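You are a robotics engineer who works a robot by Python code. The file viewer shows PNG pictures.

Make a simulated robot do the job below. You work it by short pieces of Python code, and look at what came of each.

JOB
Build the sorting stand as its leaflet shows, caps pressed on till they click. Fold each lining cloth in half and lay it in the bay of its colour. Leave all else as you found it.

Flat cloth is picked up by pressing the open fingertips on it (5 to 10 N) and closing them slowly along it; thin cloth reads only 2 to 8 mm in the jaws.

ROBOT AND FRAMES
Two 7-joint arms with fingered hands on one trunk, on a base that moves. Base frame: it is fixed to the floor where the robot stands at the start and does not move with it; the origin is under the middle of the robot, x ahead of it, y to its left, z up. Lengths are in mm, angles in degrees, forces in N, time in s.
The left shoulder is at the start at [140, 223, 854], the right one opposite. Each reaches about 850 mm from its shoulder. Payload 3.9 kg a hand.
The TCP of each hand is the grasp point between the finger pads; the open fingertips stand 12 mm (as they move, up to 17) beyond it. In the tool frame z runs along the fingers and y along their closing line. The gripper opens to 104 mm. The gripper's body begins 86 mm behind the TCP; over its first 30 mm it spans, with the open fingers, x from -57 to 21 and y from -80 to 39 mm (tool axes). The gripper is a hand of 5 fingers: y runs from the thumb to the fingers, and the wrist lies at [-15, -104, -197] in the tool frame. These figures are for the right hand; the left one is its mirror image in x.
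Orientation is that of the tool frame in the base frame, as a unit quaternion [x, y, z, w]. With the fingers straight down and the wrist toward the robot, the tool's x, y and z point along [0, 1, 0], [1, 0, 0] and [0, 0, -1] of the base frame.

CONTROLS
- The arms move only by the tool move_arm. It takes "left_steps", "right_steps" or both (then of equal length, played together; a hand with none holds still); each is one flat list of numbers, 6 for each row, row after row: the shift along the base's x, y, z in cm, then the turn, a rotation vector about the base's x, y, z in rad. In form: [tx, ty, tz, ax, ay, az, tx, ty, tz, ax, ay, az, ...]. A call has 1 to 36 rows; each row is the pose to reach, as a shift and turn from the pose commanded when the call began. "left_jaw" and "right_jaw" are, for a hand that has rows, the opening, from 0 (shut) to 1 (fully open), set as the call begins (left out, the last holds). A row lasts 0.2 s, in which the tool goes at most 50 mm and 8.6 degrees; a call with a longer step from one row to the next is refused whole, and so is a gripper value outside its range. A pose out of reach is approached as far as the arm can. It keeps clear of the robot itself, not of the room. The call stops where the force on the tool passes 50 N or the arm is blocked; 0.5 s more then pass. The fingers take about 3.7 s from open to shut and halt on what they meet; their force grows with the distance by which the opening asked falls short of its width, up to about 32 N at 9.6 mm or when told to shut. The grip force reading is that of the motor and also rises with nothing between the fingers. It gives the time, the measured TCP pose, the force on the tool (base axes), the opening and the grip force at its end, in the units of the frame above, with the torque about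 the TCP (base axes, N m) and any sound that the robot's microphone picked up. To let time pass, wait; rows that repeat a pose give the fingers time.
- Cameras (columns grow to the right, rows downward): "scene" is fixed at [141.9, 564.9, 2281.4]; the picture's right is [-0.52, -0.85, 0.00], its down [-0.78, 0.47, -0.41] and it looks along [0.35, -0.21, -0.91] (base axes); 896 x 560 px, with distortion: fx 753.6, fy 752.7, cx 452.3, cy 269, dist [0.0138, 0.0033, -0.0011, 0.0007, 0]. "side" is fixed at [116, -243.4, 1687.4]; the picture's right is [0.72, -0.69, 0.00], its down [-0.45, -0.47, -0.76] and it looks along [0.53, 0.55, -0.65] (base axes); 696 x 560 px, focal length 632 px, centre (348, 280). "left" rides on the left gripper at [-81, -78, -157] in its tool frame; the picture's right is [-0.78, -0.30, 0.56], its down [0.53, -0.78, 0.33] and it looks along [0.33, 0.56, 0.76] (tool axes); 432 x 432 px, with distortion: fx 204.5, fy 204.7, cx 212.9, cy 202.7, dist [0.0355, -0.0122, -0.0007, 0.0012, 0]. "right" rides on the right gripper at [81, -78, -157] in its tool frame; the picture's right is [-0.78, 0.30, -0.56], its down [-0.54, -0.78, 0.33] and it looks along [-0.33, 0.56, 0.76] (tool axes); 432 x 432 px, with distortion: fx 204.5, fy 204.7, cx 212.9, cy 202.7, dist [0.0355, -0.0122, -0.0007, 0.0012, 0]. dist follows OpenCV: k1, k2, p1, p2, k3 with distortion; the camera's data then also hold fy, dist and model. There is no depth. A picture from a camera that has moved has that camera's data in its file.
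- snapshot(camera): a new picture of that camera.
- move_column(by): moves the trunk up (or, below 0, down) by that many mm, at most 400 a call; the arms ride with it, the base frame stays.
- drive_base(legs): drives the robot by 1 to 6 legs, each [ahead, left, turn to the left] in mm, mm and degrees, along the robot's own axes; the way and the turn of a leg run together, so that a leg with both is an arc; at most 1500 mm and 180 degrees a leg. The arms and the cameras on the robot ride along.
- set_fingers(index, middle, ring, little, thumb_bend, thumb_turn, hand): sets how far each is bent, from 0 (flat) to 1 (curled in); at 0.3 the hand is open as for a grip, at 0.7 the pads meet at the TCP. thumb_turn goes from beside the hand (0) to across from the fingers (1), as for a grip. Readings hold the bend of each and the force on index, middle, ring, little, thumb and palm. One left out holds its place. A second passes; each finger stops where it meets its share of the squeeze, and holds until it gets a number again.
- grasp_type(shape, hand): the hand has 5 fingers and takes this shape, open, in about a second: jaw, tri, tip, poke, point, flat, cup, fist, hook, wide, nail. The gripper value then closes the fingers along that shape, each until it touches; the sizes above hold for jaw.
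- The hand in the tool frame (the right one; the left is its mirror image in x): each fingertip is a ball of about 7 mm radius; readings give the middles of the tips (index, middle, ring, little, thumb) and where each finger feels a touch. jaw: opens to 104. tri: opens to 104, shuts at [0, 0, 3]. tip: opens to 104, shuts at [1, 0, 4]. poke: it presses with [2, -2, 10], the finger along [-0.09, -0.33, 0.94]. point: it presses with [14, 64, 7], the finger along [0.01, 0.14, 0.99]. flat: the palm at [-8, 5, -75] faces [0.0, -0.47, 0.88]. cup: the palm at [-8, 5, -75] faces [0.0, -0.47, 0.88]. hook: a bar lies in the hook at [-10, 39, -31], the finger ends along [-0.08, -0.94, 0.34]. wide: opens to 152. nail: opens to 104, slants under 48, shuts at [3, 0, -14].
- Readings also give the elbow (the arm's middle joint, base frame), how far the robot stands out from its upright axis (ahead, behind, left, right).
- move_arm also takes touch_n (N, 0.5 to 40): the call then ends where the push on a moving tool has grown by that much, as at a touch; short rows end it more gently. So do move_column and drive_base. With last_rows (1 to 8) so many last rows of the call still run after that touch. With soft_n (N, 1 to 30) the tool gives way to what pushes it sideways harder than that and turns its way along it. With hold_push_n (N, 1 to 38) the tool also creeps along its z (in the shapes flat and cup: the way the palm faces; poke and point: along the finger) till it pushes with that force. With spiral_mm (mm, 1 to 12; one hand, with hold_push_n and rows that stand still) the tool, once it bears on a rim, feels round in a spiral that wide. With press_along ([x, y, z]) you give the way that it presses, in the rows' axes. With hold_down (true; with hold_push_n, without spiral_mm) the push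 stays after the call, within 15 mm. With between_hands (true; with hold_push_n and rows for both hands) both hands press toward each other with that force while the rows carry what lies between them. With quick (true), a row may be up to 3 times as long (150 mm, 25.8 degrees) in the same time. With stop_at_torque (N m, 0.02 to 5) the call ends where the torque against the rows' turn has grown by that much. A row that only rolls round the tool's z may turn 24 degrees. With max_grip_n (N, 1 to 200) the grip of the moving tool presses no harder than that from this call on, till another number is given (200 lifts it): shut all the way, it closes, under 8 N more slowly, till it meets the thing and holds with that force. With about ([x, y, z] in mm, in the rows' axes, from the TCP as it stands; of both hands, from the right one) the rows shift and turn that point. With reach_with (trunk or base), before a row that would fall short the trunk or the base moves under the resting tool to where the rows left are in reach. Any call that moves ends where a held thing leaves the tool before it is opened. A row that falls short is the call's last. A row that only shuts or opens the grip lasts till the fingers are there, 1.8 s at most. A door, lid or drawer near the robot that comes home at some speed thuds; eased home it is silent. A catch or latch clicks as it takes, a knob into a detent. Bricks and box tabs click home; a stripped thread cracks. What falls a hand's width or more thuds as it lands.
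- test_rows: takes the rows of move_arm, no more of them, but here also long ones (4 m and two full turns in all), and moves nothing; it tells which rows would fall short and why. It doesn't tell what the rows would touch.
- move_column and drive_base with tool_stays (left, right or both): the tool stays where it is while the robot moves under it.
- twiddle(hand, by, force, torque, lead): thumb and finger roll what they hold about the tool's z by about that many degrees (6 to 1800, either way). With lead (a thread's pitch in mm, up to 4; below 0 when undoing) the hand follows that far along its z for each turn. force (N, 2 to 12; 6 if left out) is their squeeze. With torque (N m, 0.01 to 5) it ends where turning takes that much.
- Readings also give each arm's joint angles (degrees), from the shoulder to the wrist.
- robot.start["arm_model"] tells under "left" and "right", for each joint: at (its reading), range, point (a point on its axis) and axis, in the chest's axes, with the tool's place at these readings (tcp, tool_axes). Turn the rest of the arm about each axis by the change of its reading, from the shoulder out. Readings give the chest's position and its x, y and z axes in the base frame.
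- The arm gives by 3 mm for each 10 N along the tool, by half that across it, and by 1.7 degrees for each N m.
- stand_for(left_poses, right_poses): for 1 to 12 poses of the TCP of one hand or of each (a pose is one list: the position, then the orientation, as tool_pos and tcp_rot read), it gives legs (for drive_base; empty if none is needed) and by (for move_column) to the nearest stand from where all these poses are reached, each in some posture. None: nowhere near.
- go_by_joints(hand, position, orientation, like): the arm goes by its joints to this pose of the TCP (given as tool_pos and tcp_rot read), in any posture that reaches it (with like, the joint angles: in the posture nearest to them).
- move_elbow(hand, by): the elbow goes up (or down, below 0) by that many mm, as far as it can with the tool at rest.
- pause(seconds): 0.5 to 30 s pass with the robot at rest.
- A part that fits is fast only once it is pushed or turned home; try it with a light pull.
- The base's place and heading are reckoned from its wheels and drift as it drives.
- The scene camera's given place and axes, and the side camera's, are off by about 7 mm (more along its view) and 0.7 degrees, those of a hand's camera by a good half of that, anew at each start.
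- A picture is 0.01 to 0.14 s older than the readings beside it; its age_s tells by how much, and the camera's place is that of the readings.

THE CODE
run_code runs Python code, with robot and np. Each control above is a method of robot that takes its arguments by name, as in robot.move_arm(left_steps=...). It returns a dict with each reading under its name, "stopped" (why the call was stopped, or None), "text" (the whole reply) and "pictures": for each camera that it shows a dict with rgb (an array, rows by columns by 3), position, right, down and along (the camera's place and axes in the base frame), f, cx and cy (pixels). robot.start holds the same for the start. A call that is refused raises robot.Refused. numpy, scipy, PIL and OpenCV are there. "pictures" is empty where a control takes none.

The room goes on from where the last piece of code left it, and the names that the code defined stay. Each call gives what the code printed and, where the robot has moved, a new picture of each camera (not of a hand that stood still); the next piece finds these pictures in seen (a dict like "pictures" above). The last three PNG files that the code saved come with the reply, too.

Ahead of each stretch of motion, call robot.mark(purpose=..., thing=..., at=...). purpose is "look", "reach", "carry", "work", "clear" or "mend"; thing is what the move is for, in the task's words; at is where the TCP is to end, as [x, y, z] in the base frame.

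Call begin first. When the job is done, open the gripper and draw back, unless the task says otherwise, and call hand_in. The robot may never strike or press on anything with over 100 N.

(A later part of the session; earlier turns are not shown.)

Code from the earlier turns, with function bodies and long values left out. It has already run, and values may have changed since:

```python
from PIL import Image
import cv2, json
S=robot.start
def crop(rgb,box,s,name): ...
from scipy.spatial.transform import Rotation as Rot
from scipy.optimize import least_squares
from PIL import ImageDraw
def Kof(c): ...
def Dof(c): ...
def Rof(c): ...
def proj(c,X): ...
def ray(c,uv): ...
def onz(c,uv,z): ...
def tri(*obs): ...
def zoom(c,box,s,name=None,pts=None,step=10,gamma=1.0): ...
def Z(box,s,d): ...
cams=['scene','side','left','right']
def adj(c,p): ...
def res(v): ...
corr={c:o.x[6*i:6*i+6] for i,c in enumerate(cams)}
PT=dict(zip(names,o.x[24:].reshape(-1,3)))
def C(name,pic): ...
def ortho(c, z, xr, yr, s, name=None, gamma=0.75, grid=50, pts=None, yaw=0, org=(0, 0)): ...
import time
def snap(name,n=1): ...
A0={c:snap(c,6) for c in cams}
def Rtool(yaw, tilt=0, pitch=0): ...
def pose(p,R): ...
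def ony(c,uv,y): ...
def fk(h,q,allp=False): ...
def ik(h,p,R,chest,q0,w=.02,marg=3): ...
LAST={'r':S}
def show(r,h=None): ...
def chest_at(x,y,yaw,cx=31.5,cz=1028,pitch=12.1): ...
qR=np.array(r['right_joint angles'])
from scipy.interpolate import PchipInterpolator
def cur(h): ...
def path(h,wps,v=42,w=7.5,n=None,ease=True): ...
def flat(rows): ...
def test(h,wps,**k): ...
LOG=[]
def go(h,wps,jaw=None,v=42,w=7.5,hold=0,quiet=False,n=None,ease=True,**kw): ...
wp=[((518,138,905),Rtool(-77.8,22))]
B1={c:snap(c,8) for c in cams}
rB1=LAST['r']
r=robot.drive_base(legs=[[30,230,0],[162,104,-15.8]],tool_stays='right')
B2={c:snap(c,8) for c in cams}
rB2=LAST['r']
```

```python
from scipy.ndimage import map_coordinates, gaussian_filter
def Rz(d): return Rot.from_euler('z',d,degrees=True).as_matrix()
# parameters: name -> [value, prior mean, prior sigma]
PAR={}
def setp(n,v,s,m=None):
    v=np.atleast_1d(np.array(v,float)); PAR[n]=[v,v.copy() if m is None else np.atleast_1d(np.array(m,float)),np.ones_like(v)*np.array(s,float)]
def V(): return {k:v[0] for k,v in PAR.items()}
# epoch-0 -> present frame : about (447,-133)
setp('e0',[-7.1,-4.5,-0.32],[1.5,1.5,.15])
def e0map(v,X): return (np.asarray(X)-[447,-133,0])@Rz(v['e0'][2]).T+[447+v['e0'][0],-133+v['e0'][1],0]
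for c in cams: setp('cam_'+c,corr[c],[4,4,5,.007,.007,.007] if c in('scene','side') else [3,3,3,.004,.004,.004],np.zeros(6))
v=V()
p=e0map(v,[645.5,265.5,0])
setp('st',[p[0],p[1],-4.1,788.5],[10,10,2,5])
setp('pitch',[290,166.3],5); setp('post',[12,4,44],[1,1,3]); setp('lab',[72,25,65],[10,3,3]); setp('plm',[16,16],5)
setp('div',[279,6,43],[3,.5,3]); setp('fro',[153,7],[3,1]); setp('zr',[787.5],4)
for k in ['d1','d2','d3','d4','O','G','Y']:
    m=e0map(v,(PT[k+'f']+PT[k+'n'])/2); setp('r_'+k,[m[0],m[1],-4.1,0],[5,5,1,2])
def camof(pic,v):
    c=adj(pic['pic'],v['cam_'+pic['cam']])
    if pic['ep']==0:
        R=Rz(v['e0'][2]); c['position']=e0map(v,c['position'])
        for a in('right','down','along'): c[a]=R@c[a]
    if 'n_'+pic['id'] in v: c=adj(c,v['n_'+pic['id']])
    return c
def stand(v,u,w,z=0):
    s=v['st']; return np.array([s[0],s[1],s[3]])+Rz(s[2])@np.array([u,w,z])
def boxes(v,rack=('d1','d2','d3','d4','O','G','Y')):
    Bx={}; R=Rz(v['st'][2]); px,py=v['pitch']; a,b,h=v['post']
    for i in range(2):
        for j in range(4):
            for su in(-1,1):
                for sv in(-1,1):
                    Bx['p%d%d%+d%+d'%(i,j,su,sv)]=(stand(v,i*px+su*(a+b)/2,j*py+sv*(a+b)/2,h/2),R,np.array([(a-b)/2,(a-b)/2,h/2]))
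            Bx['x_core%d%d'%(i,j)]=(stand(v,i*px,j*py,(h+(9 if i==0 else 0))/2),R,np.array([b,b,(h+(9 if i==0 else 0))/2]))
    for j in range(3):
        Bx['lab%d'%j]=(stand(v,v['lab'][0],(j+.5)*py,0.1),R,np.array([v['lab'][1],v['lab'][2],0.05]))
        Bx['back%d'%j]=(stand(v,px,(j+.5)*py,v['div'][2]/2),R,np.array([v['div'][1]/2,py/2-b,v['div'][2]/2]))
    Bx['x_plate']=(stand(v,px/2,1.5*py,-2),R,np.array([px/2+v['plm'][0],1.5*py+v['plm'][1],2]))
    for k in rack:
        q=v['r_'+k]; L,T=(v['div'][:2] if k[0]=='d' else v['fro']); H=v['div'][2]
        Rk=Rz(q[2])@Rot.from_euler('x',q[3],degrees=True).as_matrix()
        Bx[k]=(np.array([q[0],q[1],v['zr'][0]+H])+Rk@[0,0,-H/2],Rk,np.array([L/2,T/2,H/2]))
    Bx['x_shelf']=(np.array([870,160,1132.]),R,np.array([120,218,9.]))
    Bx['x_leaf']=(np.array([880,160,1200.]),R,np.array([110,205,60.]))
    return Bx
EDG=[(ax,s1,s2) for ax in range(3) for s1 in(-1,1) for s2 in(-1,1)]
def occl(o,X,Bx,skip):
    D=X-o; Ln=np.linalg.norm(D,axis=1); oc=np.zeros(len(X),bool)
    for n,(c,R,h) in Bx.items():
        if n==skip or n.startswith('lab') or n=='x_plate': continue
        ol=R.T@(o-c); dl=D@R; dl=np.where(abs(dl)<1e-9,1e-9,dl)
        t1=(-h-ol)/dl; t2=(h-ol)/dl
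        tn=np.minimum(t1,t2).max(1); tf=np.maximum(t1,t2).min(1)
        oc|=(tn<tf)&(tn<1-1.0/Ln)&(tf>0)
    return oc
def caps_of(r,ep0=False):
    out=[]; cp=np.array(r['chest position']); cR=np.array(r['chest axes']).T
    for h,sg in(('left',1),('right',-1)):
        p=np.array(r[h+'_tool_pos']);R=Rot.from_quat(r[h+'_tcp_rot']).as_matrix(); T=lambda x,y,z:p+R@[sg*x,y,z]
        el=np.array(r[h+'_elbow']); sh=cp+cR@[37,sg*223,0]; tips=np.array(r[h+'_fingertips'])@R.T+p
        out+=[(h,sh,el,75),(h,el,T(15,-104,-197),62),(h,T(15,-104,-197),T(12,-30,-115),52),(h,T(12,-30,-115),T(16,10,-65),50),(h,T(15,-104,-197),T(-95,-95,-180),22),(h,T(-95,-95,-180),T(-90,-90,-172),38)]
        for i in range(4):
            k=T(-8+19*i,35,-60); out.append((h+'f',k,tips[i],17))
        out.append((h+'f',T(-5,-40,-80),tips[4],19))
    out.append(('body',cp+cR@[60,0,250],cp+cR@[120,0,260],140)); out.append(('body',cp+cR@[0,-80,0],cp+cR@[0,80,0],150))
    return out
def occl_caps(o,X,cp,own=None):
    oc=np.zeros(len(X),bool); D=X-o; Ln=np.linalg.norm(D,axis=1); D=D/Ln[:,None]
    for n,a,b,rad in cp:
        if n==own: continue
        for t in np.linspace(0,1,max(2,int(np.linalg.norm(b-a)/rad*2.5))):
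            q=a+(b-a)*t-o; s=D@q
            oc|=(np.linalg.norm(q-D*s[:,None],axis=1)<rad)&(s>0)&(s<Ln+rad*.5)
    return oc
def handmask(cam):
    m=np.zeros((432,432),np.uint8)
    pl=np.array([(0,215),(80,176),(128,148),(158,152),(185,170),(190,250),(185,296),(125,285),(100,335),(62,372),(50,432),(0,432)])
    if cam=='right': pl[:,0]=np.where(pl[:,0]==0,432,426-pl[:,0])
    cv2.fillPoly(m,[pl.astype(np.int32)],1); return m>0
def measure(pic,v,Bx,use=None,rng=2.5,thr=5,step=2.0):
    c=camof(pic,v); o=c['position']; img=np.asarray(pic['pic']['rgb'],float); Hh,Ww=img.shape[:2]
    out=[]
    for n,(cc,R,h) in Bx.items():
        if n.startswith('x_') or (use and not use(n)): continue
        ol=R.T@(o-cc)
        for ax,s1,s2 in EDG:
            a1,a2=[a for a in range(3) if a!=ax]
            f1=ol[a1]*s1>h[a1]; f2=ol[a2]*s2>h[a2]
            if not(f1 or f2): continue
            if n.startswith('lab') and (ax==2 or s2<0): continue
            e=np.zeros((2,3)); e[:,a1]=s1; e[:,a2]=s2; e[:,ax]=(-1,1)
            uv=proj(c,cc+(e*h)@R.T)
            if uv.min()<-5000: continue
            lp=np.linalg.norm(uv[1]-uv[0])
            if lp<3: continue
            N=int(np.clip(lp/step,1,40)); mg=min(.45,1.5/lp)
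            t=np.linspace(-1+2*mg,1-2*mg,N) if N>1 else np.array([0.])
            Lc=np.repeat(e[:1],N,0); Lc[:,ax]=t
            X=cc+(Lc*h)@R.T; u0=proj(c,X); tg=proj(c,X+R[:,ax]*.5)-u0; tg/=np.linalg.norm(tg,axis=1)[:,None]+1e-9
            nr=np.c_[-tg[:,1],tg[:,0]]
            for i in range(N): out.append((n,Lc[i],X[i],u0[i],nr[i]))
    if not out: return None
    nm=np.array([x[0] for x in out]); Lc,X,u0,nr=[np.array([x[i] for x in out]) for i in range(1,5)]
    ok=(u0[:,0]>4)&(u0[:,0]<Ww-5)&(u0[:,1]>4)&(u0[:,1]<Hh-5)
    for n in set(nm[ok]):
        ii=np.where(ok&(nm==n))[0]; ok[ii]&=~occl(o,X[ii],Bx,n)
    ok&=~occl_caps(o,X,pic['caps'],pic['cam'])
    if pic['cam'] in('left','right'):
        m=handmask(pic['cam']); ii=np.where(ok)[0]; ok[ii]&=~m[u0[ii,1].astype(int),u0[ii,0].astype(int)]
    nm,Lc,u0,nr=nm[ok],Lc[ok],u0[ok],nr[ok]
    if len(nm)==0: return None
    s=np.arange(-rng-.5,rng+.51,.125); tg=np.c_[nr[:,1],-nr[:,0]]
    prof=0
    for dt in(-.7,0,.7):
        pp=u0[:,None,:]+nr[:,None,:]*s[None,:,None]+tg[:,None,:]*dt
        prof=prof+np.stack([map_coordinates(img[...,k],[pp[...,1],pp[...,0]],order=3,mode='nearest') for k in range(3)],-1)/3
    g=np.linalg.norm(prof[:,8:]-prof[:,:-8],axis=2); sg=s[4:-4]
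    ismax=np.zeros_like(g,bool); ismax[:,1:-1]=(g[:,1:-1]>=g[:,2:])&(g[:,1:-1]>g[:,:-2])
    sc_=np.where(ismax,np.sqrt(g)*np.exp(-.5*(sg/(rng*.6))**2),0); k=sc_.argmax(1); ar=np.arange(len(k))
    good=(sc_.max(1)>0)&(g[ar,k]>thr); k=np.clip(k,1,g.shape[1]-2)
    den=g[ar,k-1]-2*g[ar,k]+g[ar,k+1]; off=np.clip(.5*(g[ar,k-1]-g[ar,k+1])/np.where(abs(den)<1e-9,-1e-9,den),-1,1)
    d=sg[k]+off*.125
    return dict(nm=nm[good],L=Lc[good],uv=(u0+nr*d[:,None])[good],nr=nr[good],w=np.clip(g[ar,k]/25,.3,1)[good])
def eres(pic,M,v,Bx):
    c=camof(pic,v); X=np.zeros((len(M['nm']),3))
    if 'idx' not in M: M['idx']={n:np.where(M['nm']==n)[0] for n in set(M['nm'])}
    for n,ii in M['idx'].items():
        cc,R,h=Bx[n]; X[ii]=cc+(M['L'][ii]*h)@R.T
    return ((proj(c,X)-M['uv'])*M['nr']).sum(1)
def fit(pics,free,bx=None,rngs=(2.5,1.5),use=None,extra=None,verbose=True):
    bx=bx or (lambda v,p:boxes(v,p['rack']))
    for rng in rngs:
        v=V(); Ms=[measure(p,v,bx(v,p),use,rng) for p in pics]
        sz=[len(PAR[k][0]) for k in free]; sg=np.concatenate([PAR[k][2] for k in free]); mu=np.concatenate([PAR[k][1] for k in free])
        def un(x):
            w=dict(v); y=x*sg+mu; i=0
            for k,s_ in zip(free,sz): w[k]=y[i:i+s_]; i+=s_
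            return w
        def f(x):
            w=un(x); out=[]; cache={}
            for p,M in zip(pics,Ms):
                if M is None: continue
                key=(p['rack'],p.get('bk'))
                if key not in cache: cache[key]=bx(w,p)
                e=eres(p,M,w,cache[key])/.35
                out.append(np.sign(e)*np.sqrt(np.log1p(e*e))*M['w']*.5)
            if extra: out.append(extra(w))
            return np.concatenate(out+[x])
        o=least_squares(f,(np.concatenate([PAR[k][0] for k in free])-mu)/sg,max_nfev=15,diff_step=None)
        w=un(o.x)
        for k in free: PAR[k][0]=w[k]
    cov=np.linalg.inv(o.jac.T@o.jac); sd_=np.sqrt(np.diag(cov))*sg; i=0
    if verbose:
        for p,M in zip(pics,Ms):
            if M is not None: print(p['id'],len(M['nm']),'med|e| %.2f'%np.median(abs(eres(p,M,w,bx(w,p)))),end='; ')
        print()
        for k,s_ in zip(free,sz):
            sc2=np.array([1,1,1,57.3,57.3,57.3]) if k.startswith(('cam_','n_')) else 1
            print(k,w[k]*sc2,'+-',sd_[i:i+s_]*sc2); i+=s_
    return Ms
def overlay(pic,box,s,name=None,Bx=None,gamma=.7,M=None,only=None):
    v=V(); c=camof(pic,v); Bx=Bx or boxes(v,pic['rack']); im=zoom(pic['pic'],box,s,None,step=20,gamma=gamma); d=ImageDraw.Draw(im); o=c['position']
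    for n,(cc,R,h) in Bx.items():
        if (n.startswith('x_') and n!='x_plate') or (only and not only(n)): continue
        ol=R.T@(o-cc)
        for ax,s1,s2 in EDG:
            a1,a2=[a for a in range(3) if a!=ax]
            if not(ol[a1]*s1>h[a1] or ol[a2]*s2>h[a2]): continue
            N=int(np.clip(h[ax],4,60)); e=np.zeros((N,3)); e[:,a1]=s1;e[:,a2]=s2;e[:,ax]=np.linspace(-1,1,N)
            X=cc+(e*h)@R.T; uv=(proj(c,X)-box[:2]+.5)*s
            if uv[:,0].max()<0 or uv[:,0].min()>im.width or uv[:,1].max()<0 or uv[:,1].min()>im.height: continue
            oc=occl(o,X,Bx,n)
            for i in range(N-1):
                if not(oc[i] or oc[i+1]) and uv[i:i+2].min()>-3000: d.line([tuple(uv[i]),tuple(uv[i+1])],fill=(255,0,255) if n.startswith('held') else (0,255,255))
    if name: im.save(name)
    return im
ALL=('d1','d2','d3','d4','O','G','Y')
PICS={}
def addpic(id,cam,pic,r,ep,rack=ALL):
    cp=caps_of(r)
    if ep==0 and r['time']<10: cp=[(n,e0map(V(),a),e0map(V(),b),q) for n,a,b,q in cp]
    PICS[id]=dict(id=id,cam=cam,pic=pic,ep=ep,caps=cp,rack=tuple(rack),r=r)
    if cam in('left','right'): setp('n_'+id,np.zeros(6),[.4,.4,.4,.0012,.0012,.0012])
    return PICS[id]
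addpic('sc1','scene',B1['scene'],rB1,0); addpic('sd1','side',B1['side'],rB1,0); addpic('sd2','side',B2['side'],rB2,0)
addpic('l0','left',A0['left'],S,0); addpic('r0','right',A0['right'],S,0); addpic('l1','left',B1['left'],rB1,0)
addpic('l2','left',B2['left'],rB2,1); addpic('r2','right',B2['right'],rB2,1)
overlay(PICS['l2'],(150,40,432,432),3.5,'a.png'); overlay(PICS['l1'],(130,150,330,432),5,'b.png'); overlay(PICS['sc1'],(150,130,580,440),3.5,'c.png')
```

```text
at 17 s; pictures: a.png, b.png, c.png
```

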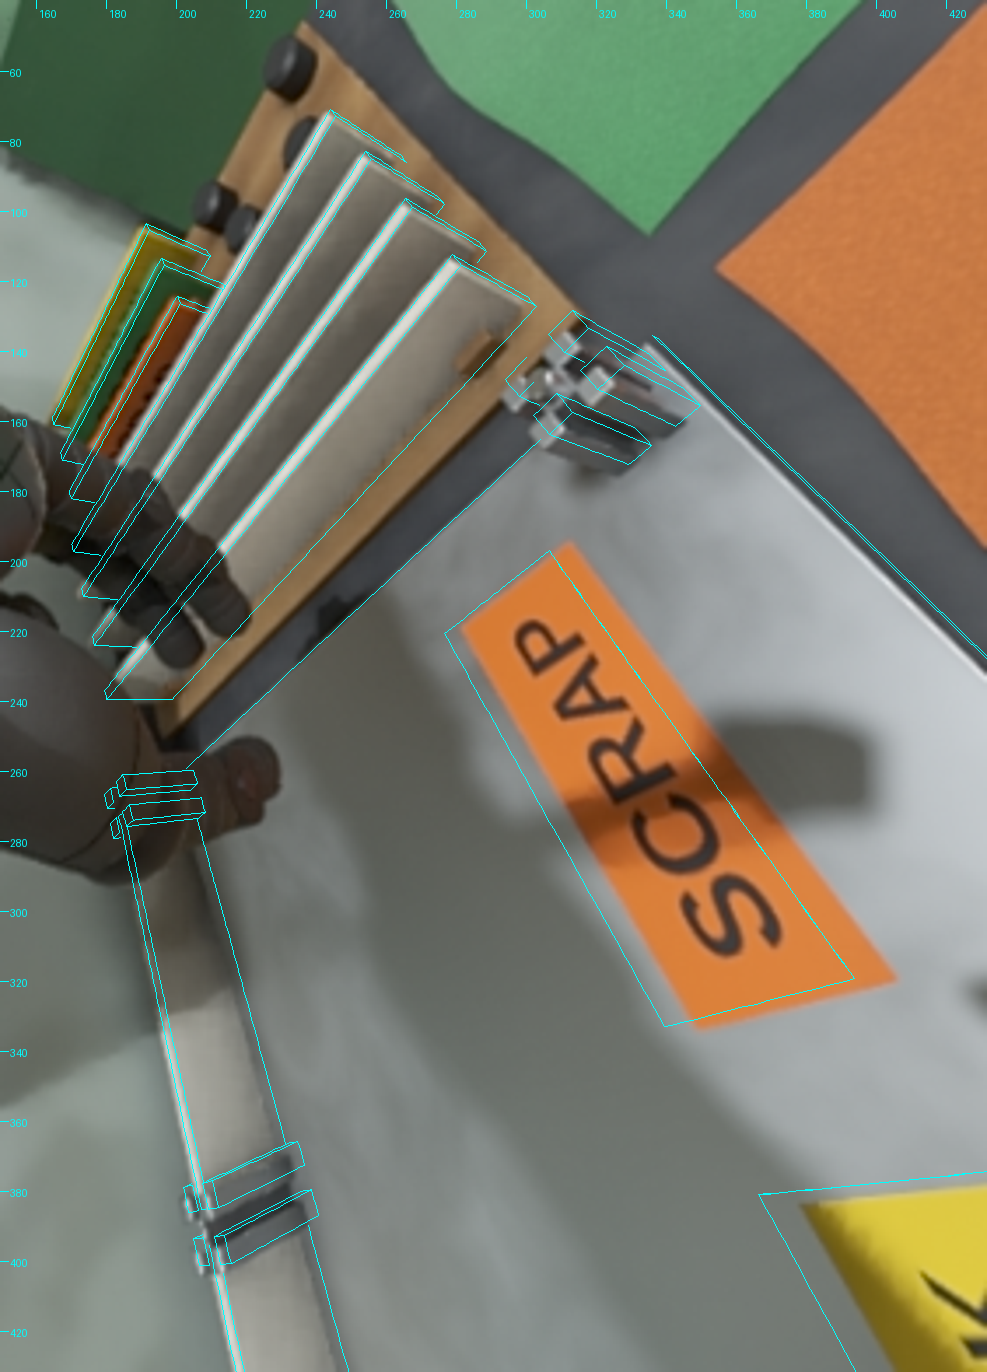

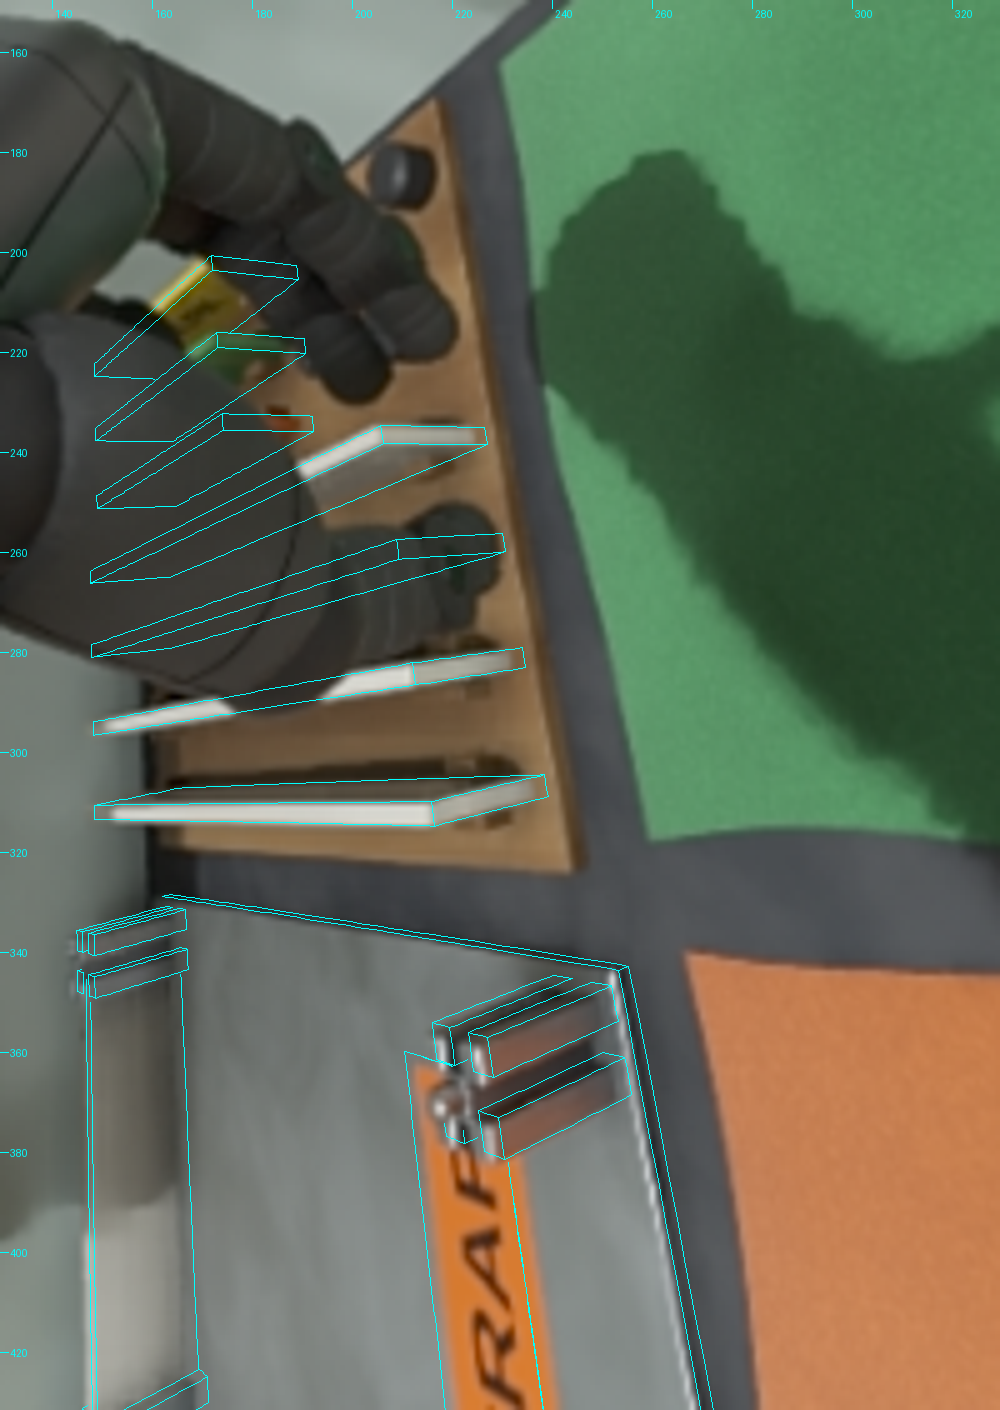

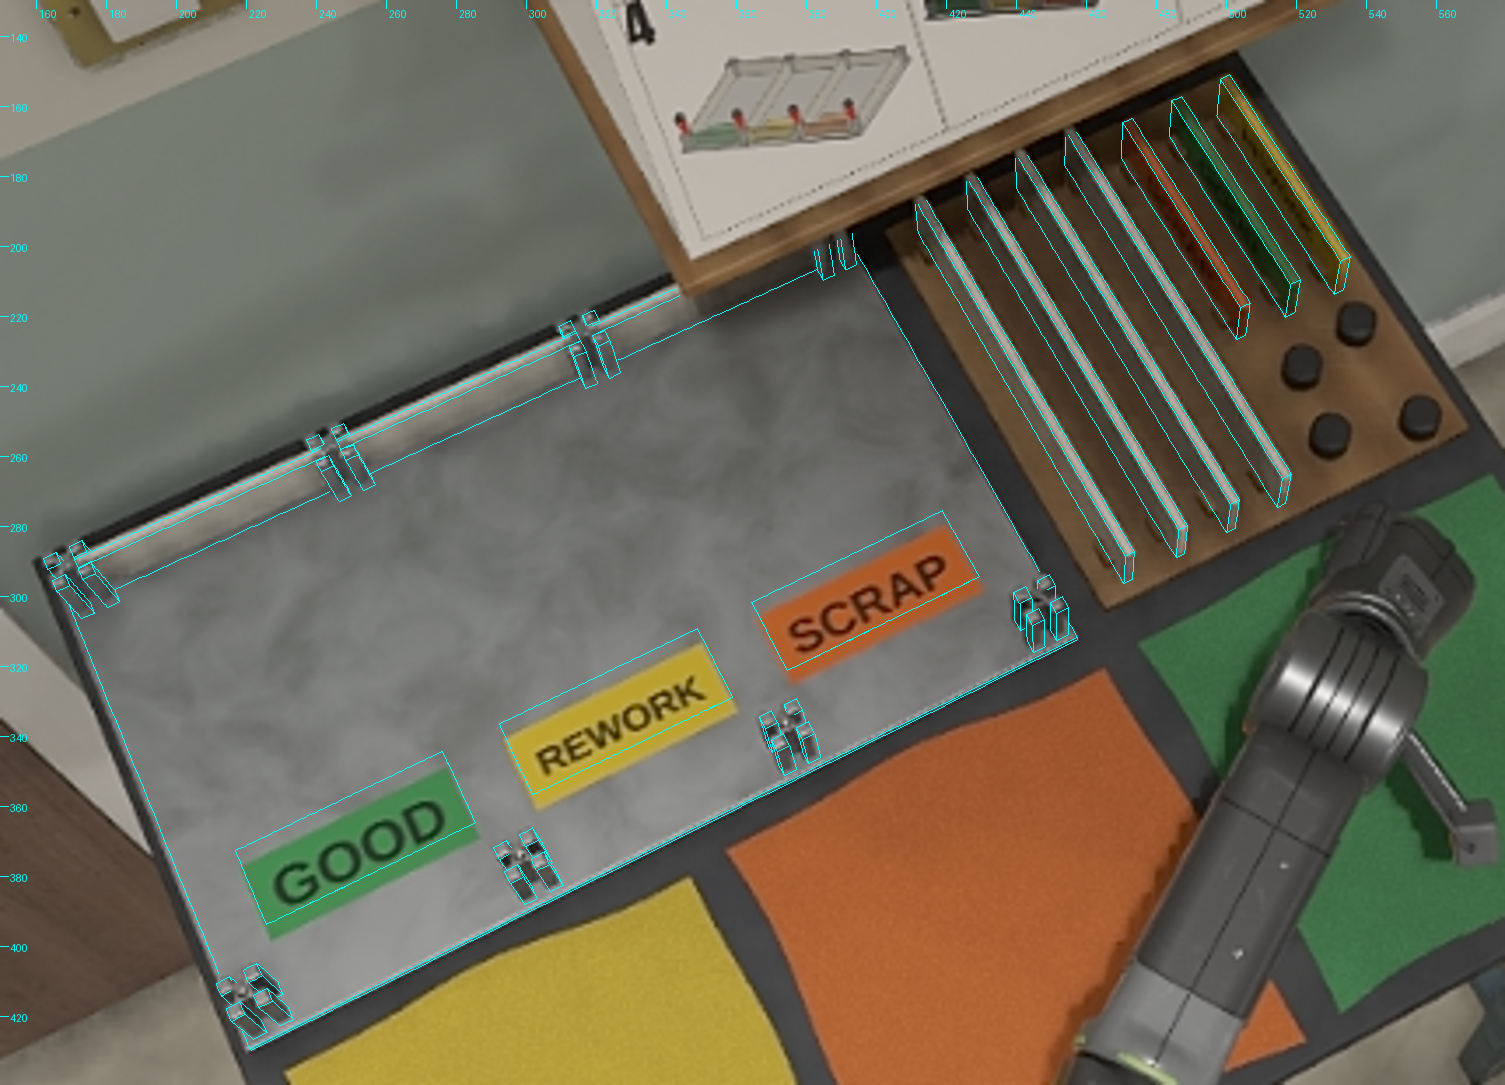

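```python
PAR['st'][0]=PAR['st'][0]+[2.8,2.2,0.05,0]; PAR['lab'][0][0]=61; PAR['pitch'][0][:]=[287.5,165.5]; PAR['plm'][0][:]=[18,17]; PAR['post'][0][2]=44
t0=time.time()
free=['e0','cam_scene','cam_side','cam_left','cam_right','st','pitch','post','lab','div','fro','zr']+['r_'+k for k in ALL]+[k for k in PAR if k.startswith('n_')]
Ms=fit(list(PICS.values()),free,rngs=(2.5,1.8,1.3)); print(time.time()-t0)
overlay(PICS['l2'],(150,40,432,432),3.5,'a.png'); overlay(PICS['l1'],(130,280,290,432),8,'b.png'); overlay(PICS['sc1'],(150,130,580,440),3.5,'c.png')
```

```text
sc1 1645 med|e| 0.12; sd1 1652 med|e| 0.09; sd2 1362 med|e| 0.08; l0 1171 med|e| 0.11; l1 486 med|e| 0.24; l2 1004 med|e| 0.15; r2 824 med|e| 0.19; 
e0 [-6.39 -3.39 -0.32] +- [0.89 0.75 0.07]
cam_scene [-3.38 -2.91  5.13  0.08 -0.39 -0.45] +- [2.14 2.64 3.06 0.09 0.08 0.11]
cam_side [-0.73 -3.7  -4.13  0.27 -0.6   0.19] +- [1.66 1.52 2.03 0.05 0.1  0.08]
cam_left [ 0.63  4.11  6.72  0.23 -0.24 -0.1 ] +- [1.08 0.61 1.28 0.09 0.06 0.08]
cam_right [ 5.91 -0.82  0.17 -0.16  0.43 -0.25] +- [1.43 1.4  1.64 0.11 0.13 0.13]
st [643.88 261.39  -3.93 789.56] +- [0.69 0.73 0.11 1.67]
pitch [291.68 165.7 ] +- [0.66 0.36]
post [11.66  3.85 42.41] +- [0.05 0.06 0.21]
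lab [59.8  24.97 64.92] +- [0.18 0.09 0.15]
div [279.74   6.33  38.78] +- [0.71 0.06 0.16]
fro [154.02   6.06] +- [0.6  0.08]
zr [791.99] +- [1.66]
r_d1 [778.06 189.1   -3.99  -0.42] +- [0.8  0.82 0.12 0.26]
r_d2 [775.46 153.33  -3.94  -0.59] +- [0.81 0.84 0.12 0.24]
r_d3 [773.04 117.42  -3.95  -0.16] +- [0.83 0.88 0.12 0.23]
r_d4 [770.56  81.53  -3.96  -0.1 ] +- [0.86 0.92 0.12 0.24]
r_O [817.86  42.22  -3.98  -0.11] +- [0.97 1.   0.14 0.37]
r_G [815.62   6.37  -3.93  -0.3 ] +- [1.   1.05 0.14 0.33]
r_Y [813.01 -29.48  -3.93  -0.22] +- [1.02 1.1  0.13 0.26]
n_l0 [-0.16  0.17 -0.14  0.03  0.01 -0.01] +- [0.38 0.39 0.36 0.06 0.06 0.05]
n_r0 [-0.  0.  0.  0. -0.  0.] +- [0.4  0.4  0.4  0.07 0.07 0.07]
n_l1 [-0.05 -0.02  0.21  0.    0.02  0.04] +- [0.36 0.38 0.37 0.06 0.06 0.06]
n_l2 [ 0.22 -0.08  0.05 -0.01 -0.05 -0.05] +- [0.34 0.39 0.36 0.06 0.05 0.06]
n_r2 [ 0.11 -0.02  0.   -0.01  0.04 -0.02] +- [0.4  0.4  0.4  0.07 0.07 0.07]
65.02990651130676
at 17 s; pictures: a.png, b.png, c.png
```

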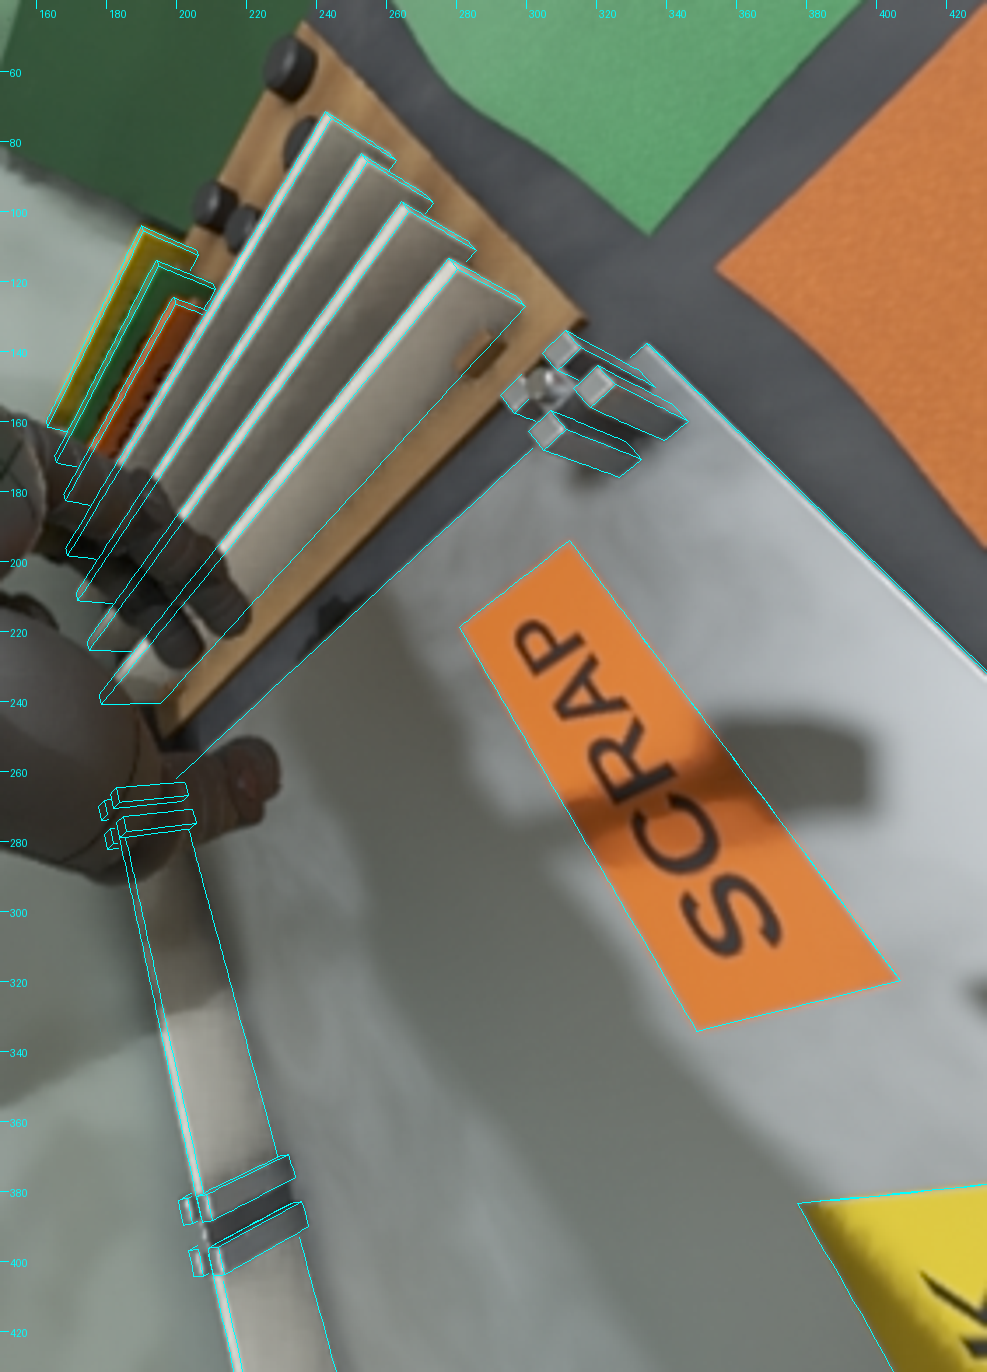

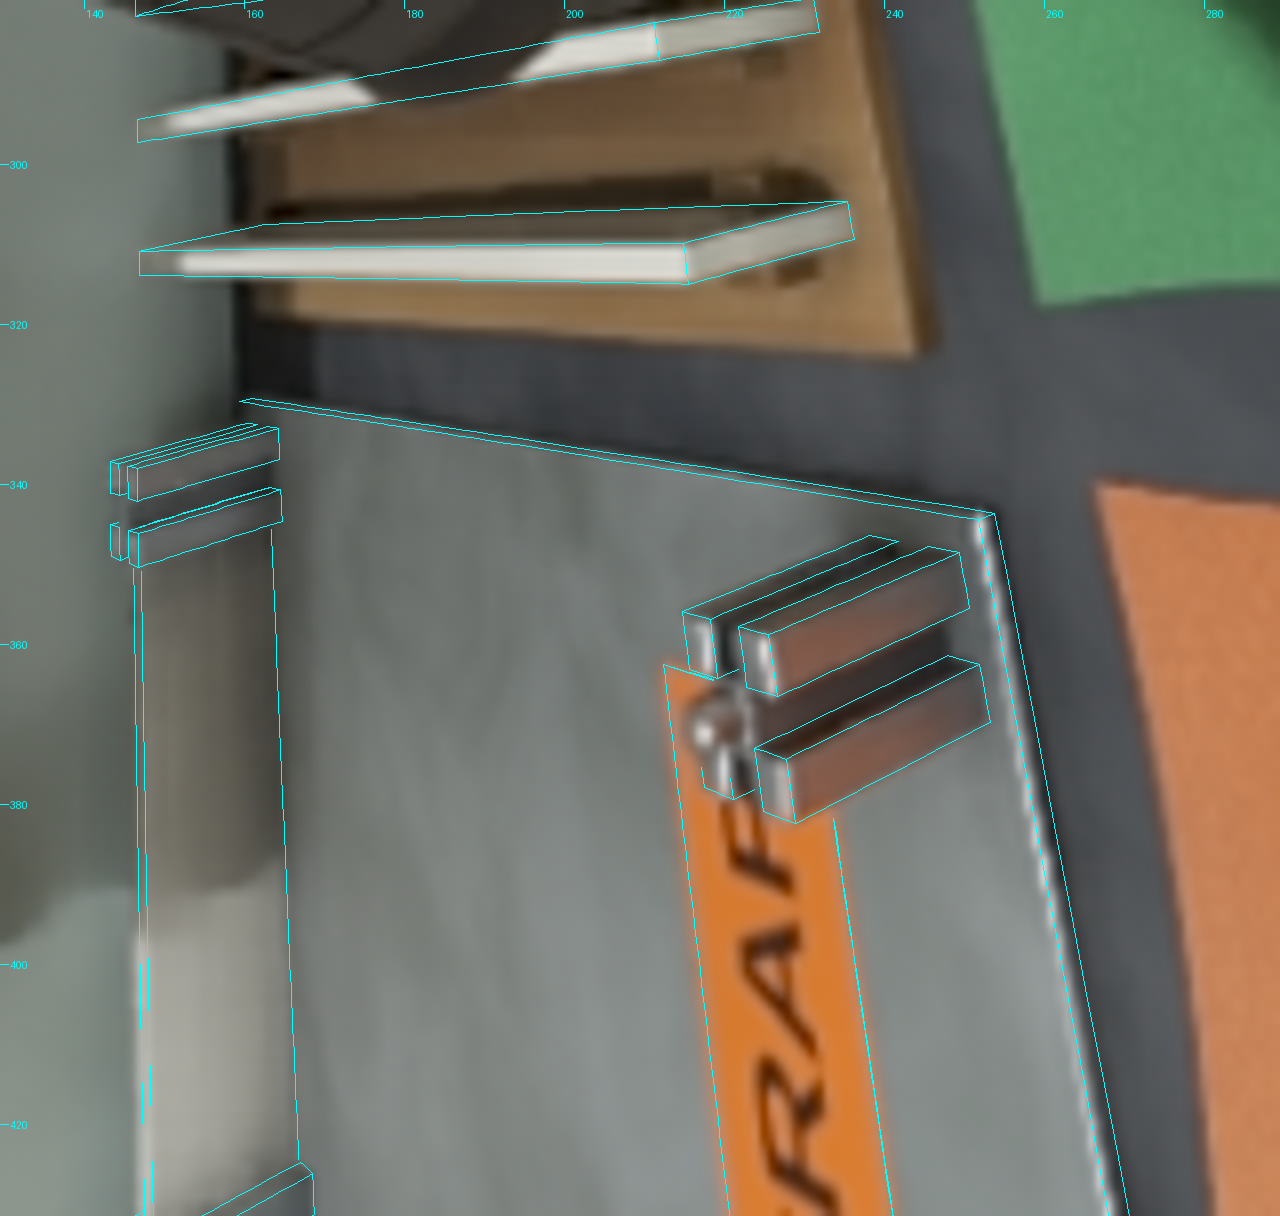

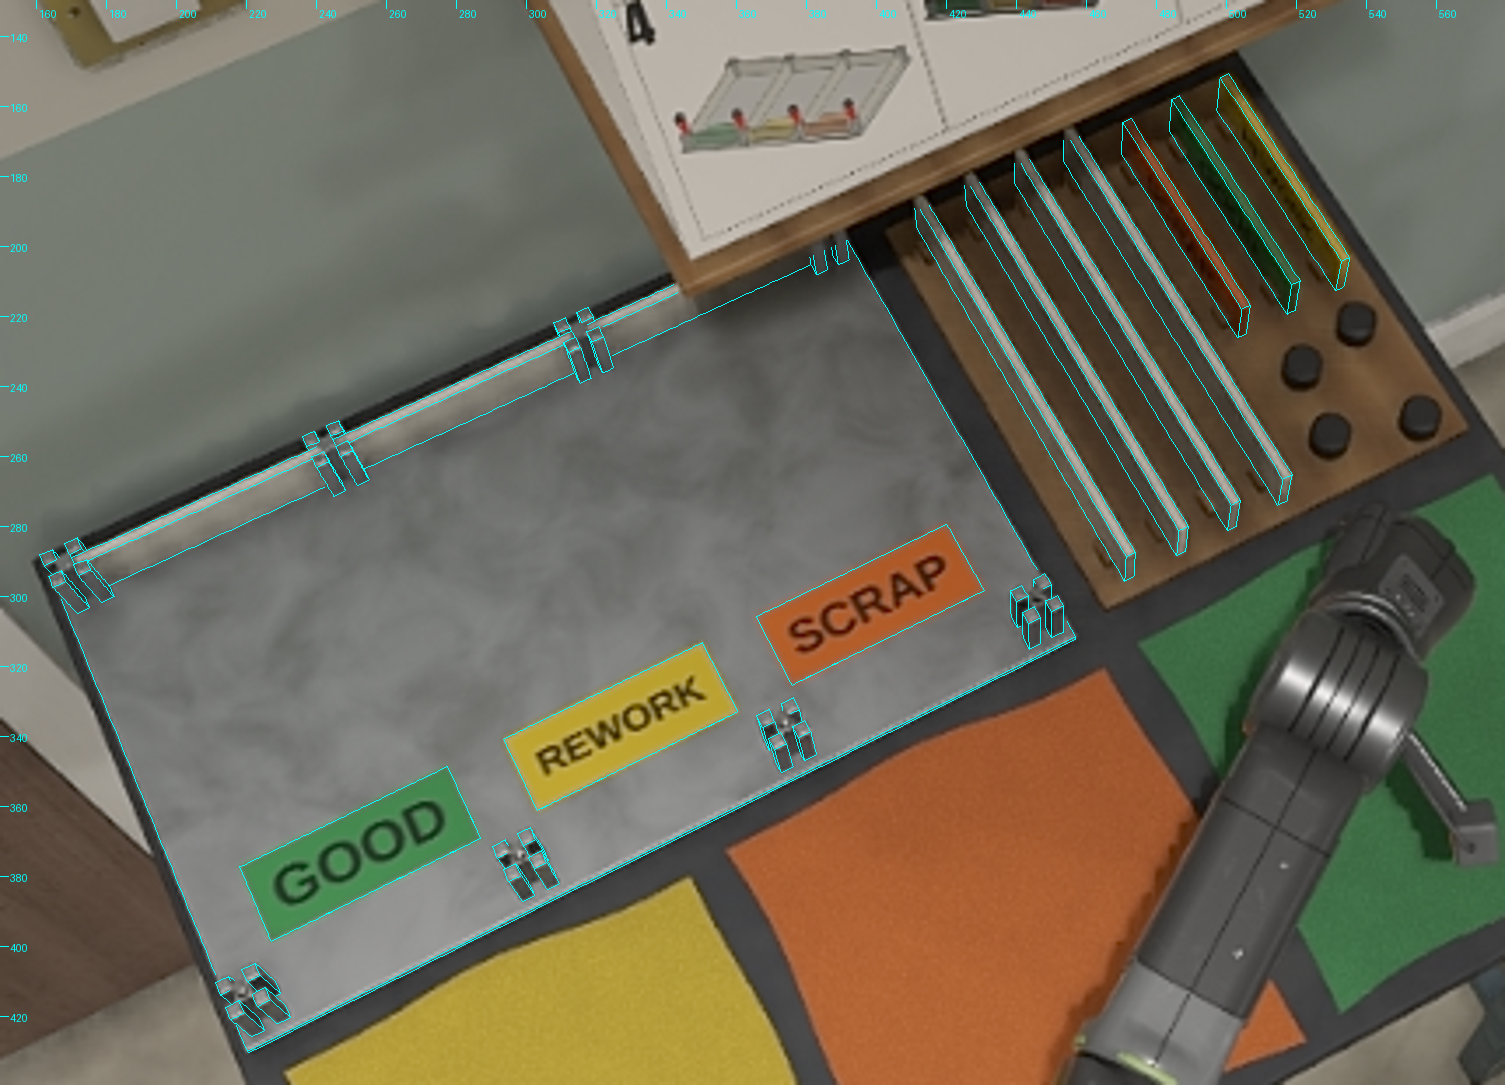

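```python
def toolview(pic,x,s=10,yr=(-70,70),zr=(-90,25),gamma=.5,h='left'):
    c=camof(pic,V()); r=pic['r']; p=np.array(r[h+'_tool_pos']); R=Rot.from_quat(r[h+'_tcp_rot']).as_matrix()
    ys=yr[0]+(np.arange((yr[1]-yr[0])*s)+.5)/s; zs=zr[0]+(np.arange((zr[1]-zr[0])*s)+.5)/s
    Zg,Yg=np.meshgrid(zs,ys,indexing='ij'); W=np.stack([np.full_like(Yg,x),Yg,Zg],-1)@R.T+p
    uv=proj(c,W).astype(np.float32); rgb=(255*(np.asarray(pic['pic']['rgb'])/255.)**gamma).astype(np.uint8)
    im=Image.fromarray(cv2.remap(rgb,uv[...,0],uv[...,1],cv2.INTER_CUBIC)); d=ImageDraw.Draw(im)
    for y in range(yr[0],yr[1],10):
        d.text(((y-yr[0])*s+2,2),str(y),fill=(0,255,255))
        for z in range(zr[0],zr[1],10): d.ellipse([(y-yr[0])*s-1,(z-zr[0])*s-1,(y-yr[0])*s+1,(z-zr[0])*s+1],fill=(0,255,255))
    for z in range(zr[0],zr[1],10): d.text((2,(z-zr[0])*s),str(z),fill=(0,255,255))
    o=R.T@(c['position']-p)
    for t in r[h+'_fingertips']:
        t=np.array(t); dd=t-o; dd/=np.linalg.norm(dd); a=np.cross(dd,[0,0,1]); a/=np.linalg.norm(a); b=np.cross(dd,a)
        th=np.linspace(0,2*np.pi,40); Q=t+7*(np.outer(np.cos(th),a)+np.outer(np.sin(th),b)); Q=o+(Q-o)*((x-o[0])/(Q[:,0]-o[0]))[:,None]
        d.line([((q[1]-yr[0])*s,(q[2]-zr[0])*s) for q in Q],fill=(255,0,255))
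    return im
def tipsover(pic,box,s,name,h='left',gamma=.5):
    c=camof(pic,V()); r=pic['r']; p=np.array(r[h+'_tool_pos']); R=Rot.from_quat(r[h+'_tcp_rot']).as_matrix()
    im=zoom(pic['pic'],box,s,None,gamma=gamma); d=ImageDraw.Draw(im)
    for t in r[h+'_fingertips']:
        t=p+R@t; dd=t-c['position']; dd/=np.linalg.norm(dd); a=np.cross(dd,[0,0,1]); a/=np.linalg.norm(a); b=np.cross(dd,a)
        th=np.linspace(0,2*np.pi,40); Q=t+7*(np.outer(np.cos(th),a)+np.outer(np.sin(th),b))
        d.line([tuple(q) for q in (proj(c,Q)-box[:2]+.5)*s],fill=(255,0,255))
    im.save(name)
tipsover(PICS['l2'],(130,140,260,310),7,'a.png')
tipsover(PICS['sd2'],(320,210,440,340),9,'b.png')
tipsover(PICS['sd1'],(290,360,410,480),9,'c.png')
```

```text
at 17 s; pictures: a.png, b.png, c.png
```

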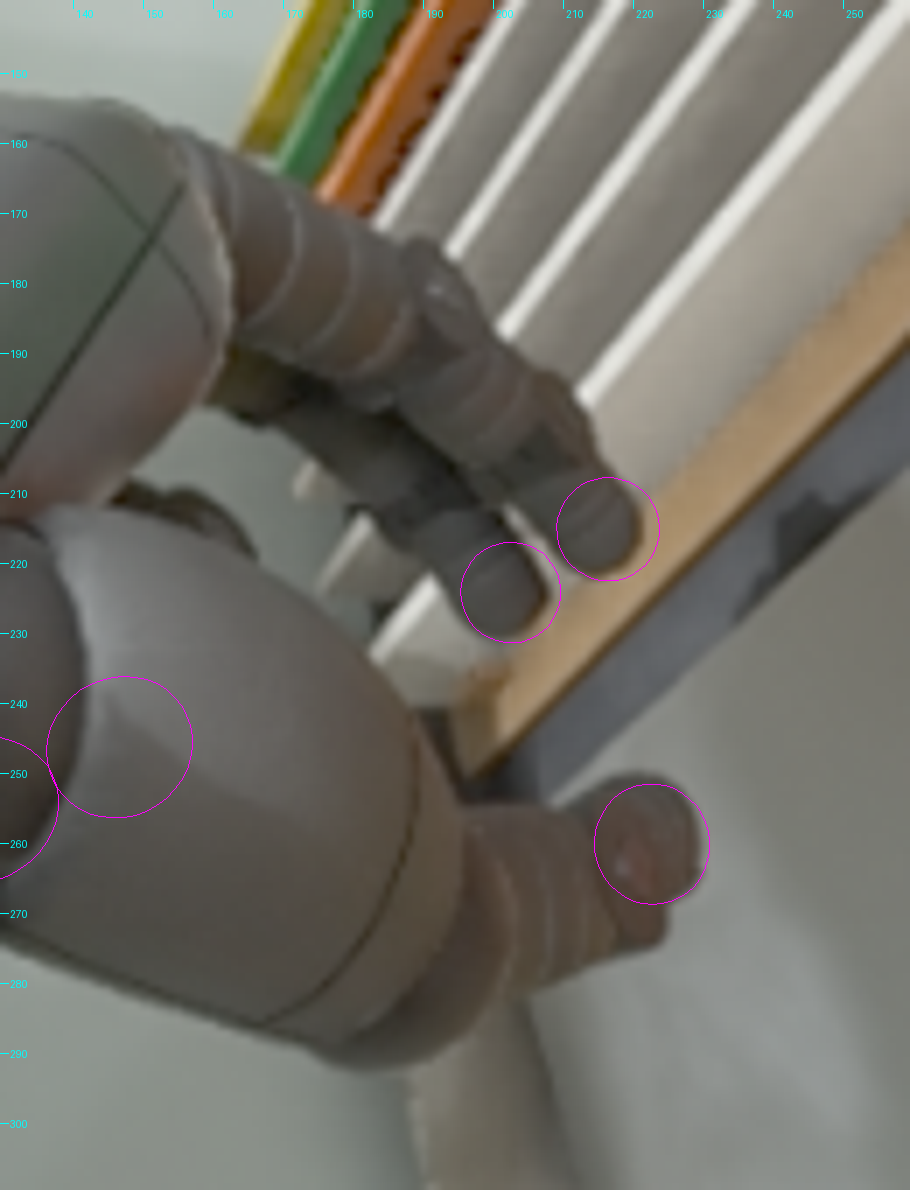

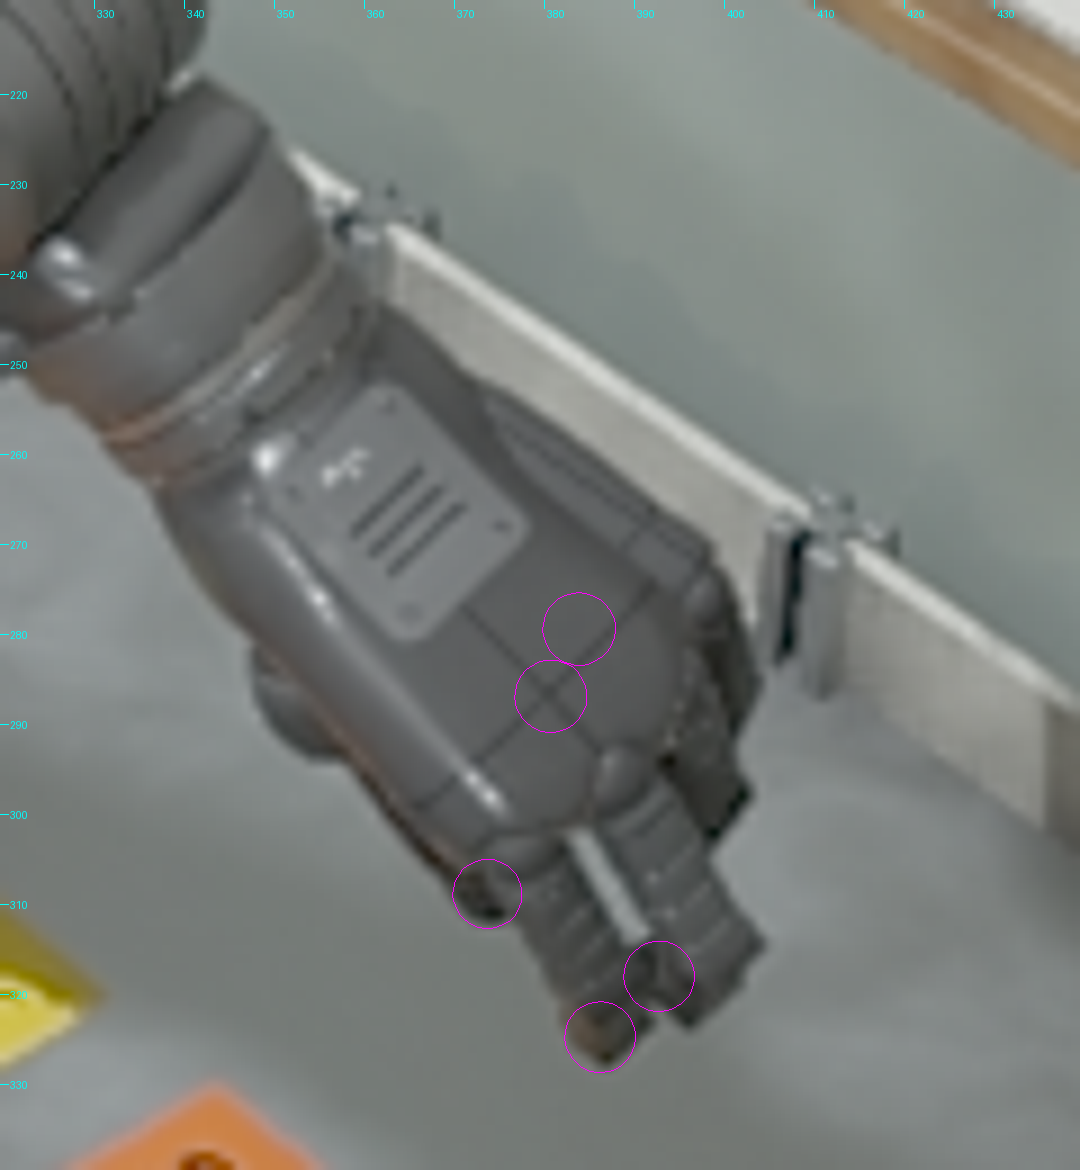

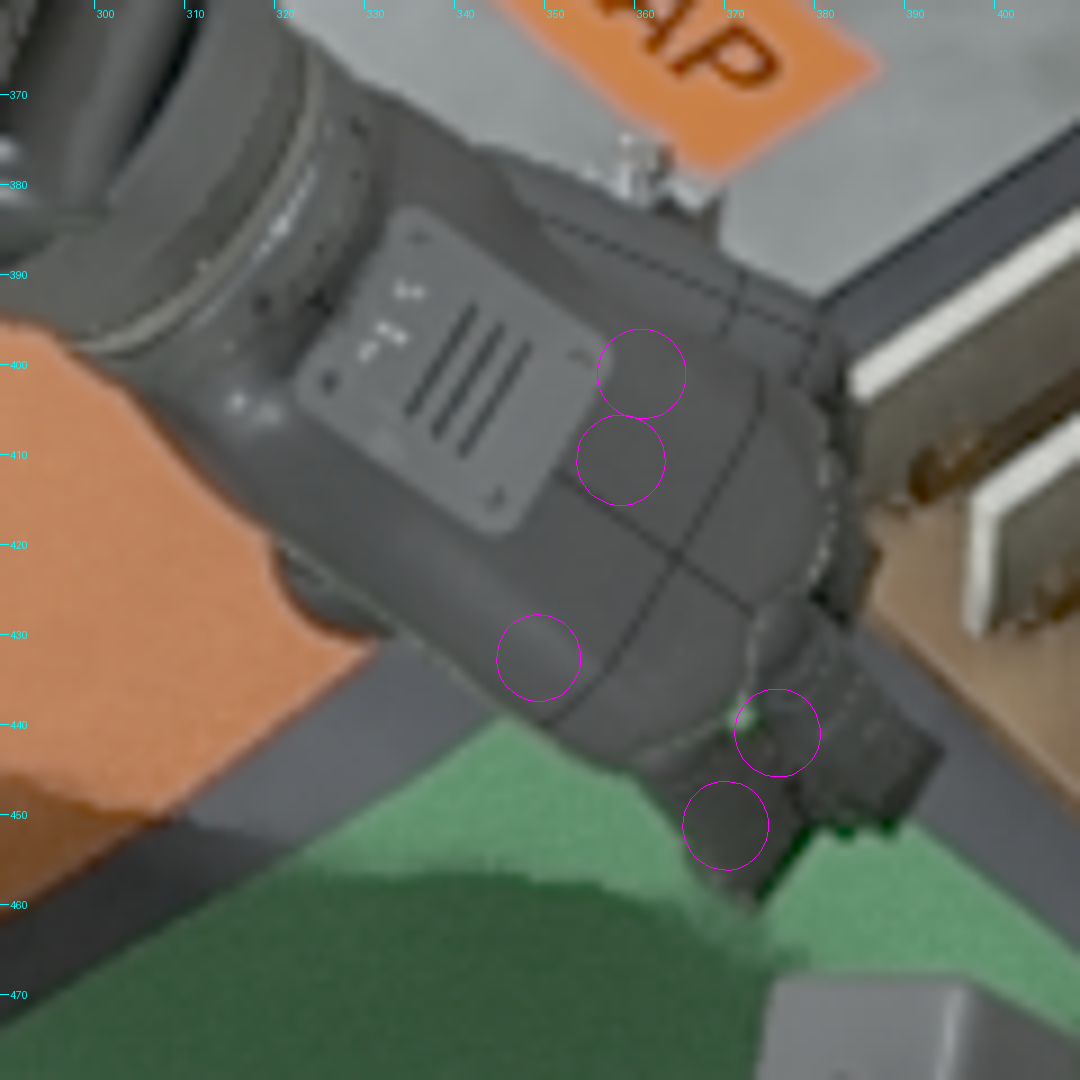

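```python
toolview(PICS['l2'],-8,s=9,yr=(-70,80),zr=(-80,30)).save('a.png')
print(rB2['left_fingertips'])
```

```text
[[-8.0, 20.4, 4.1], [9.2, 20.3, 3.8], [24.8, -6.5, -55.2], [37.0, -8.4, -62.3], [0.8, -21.3, 2.8]]
at 17 s; pictures: a.png
```

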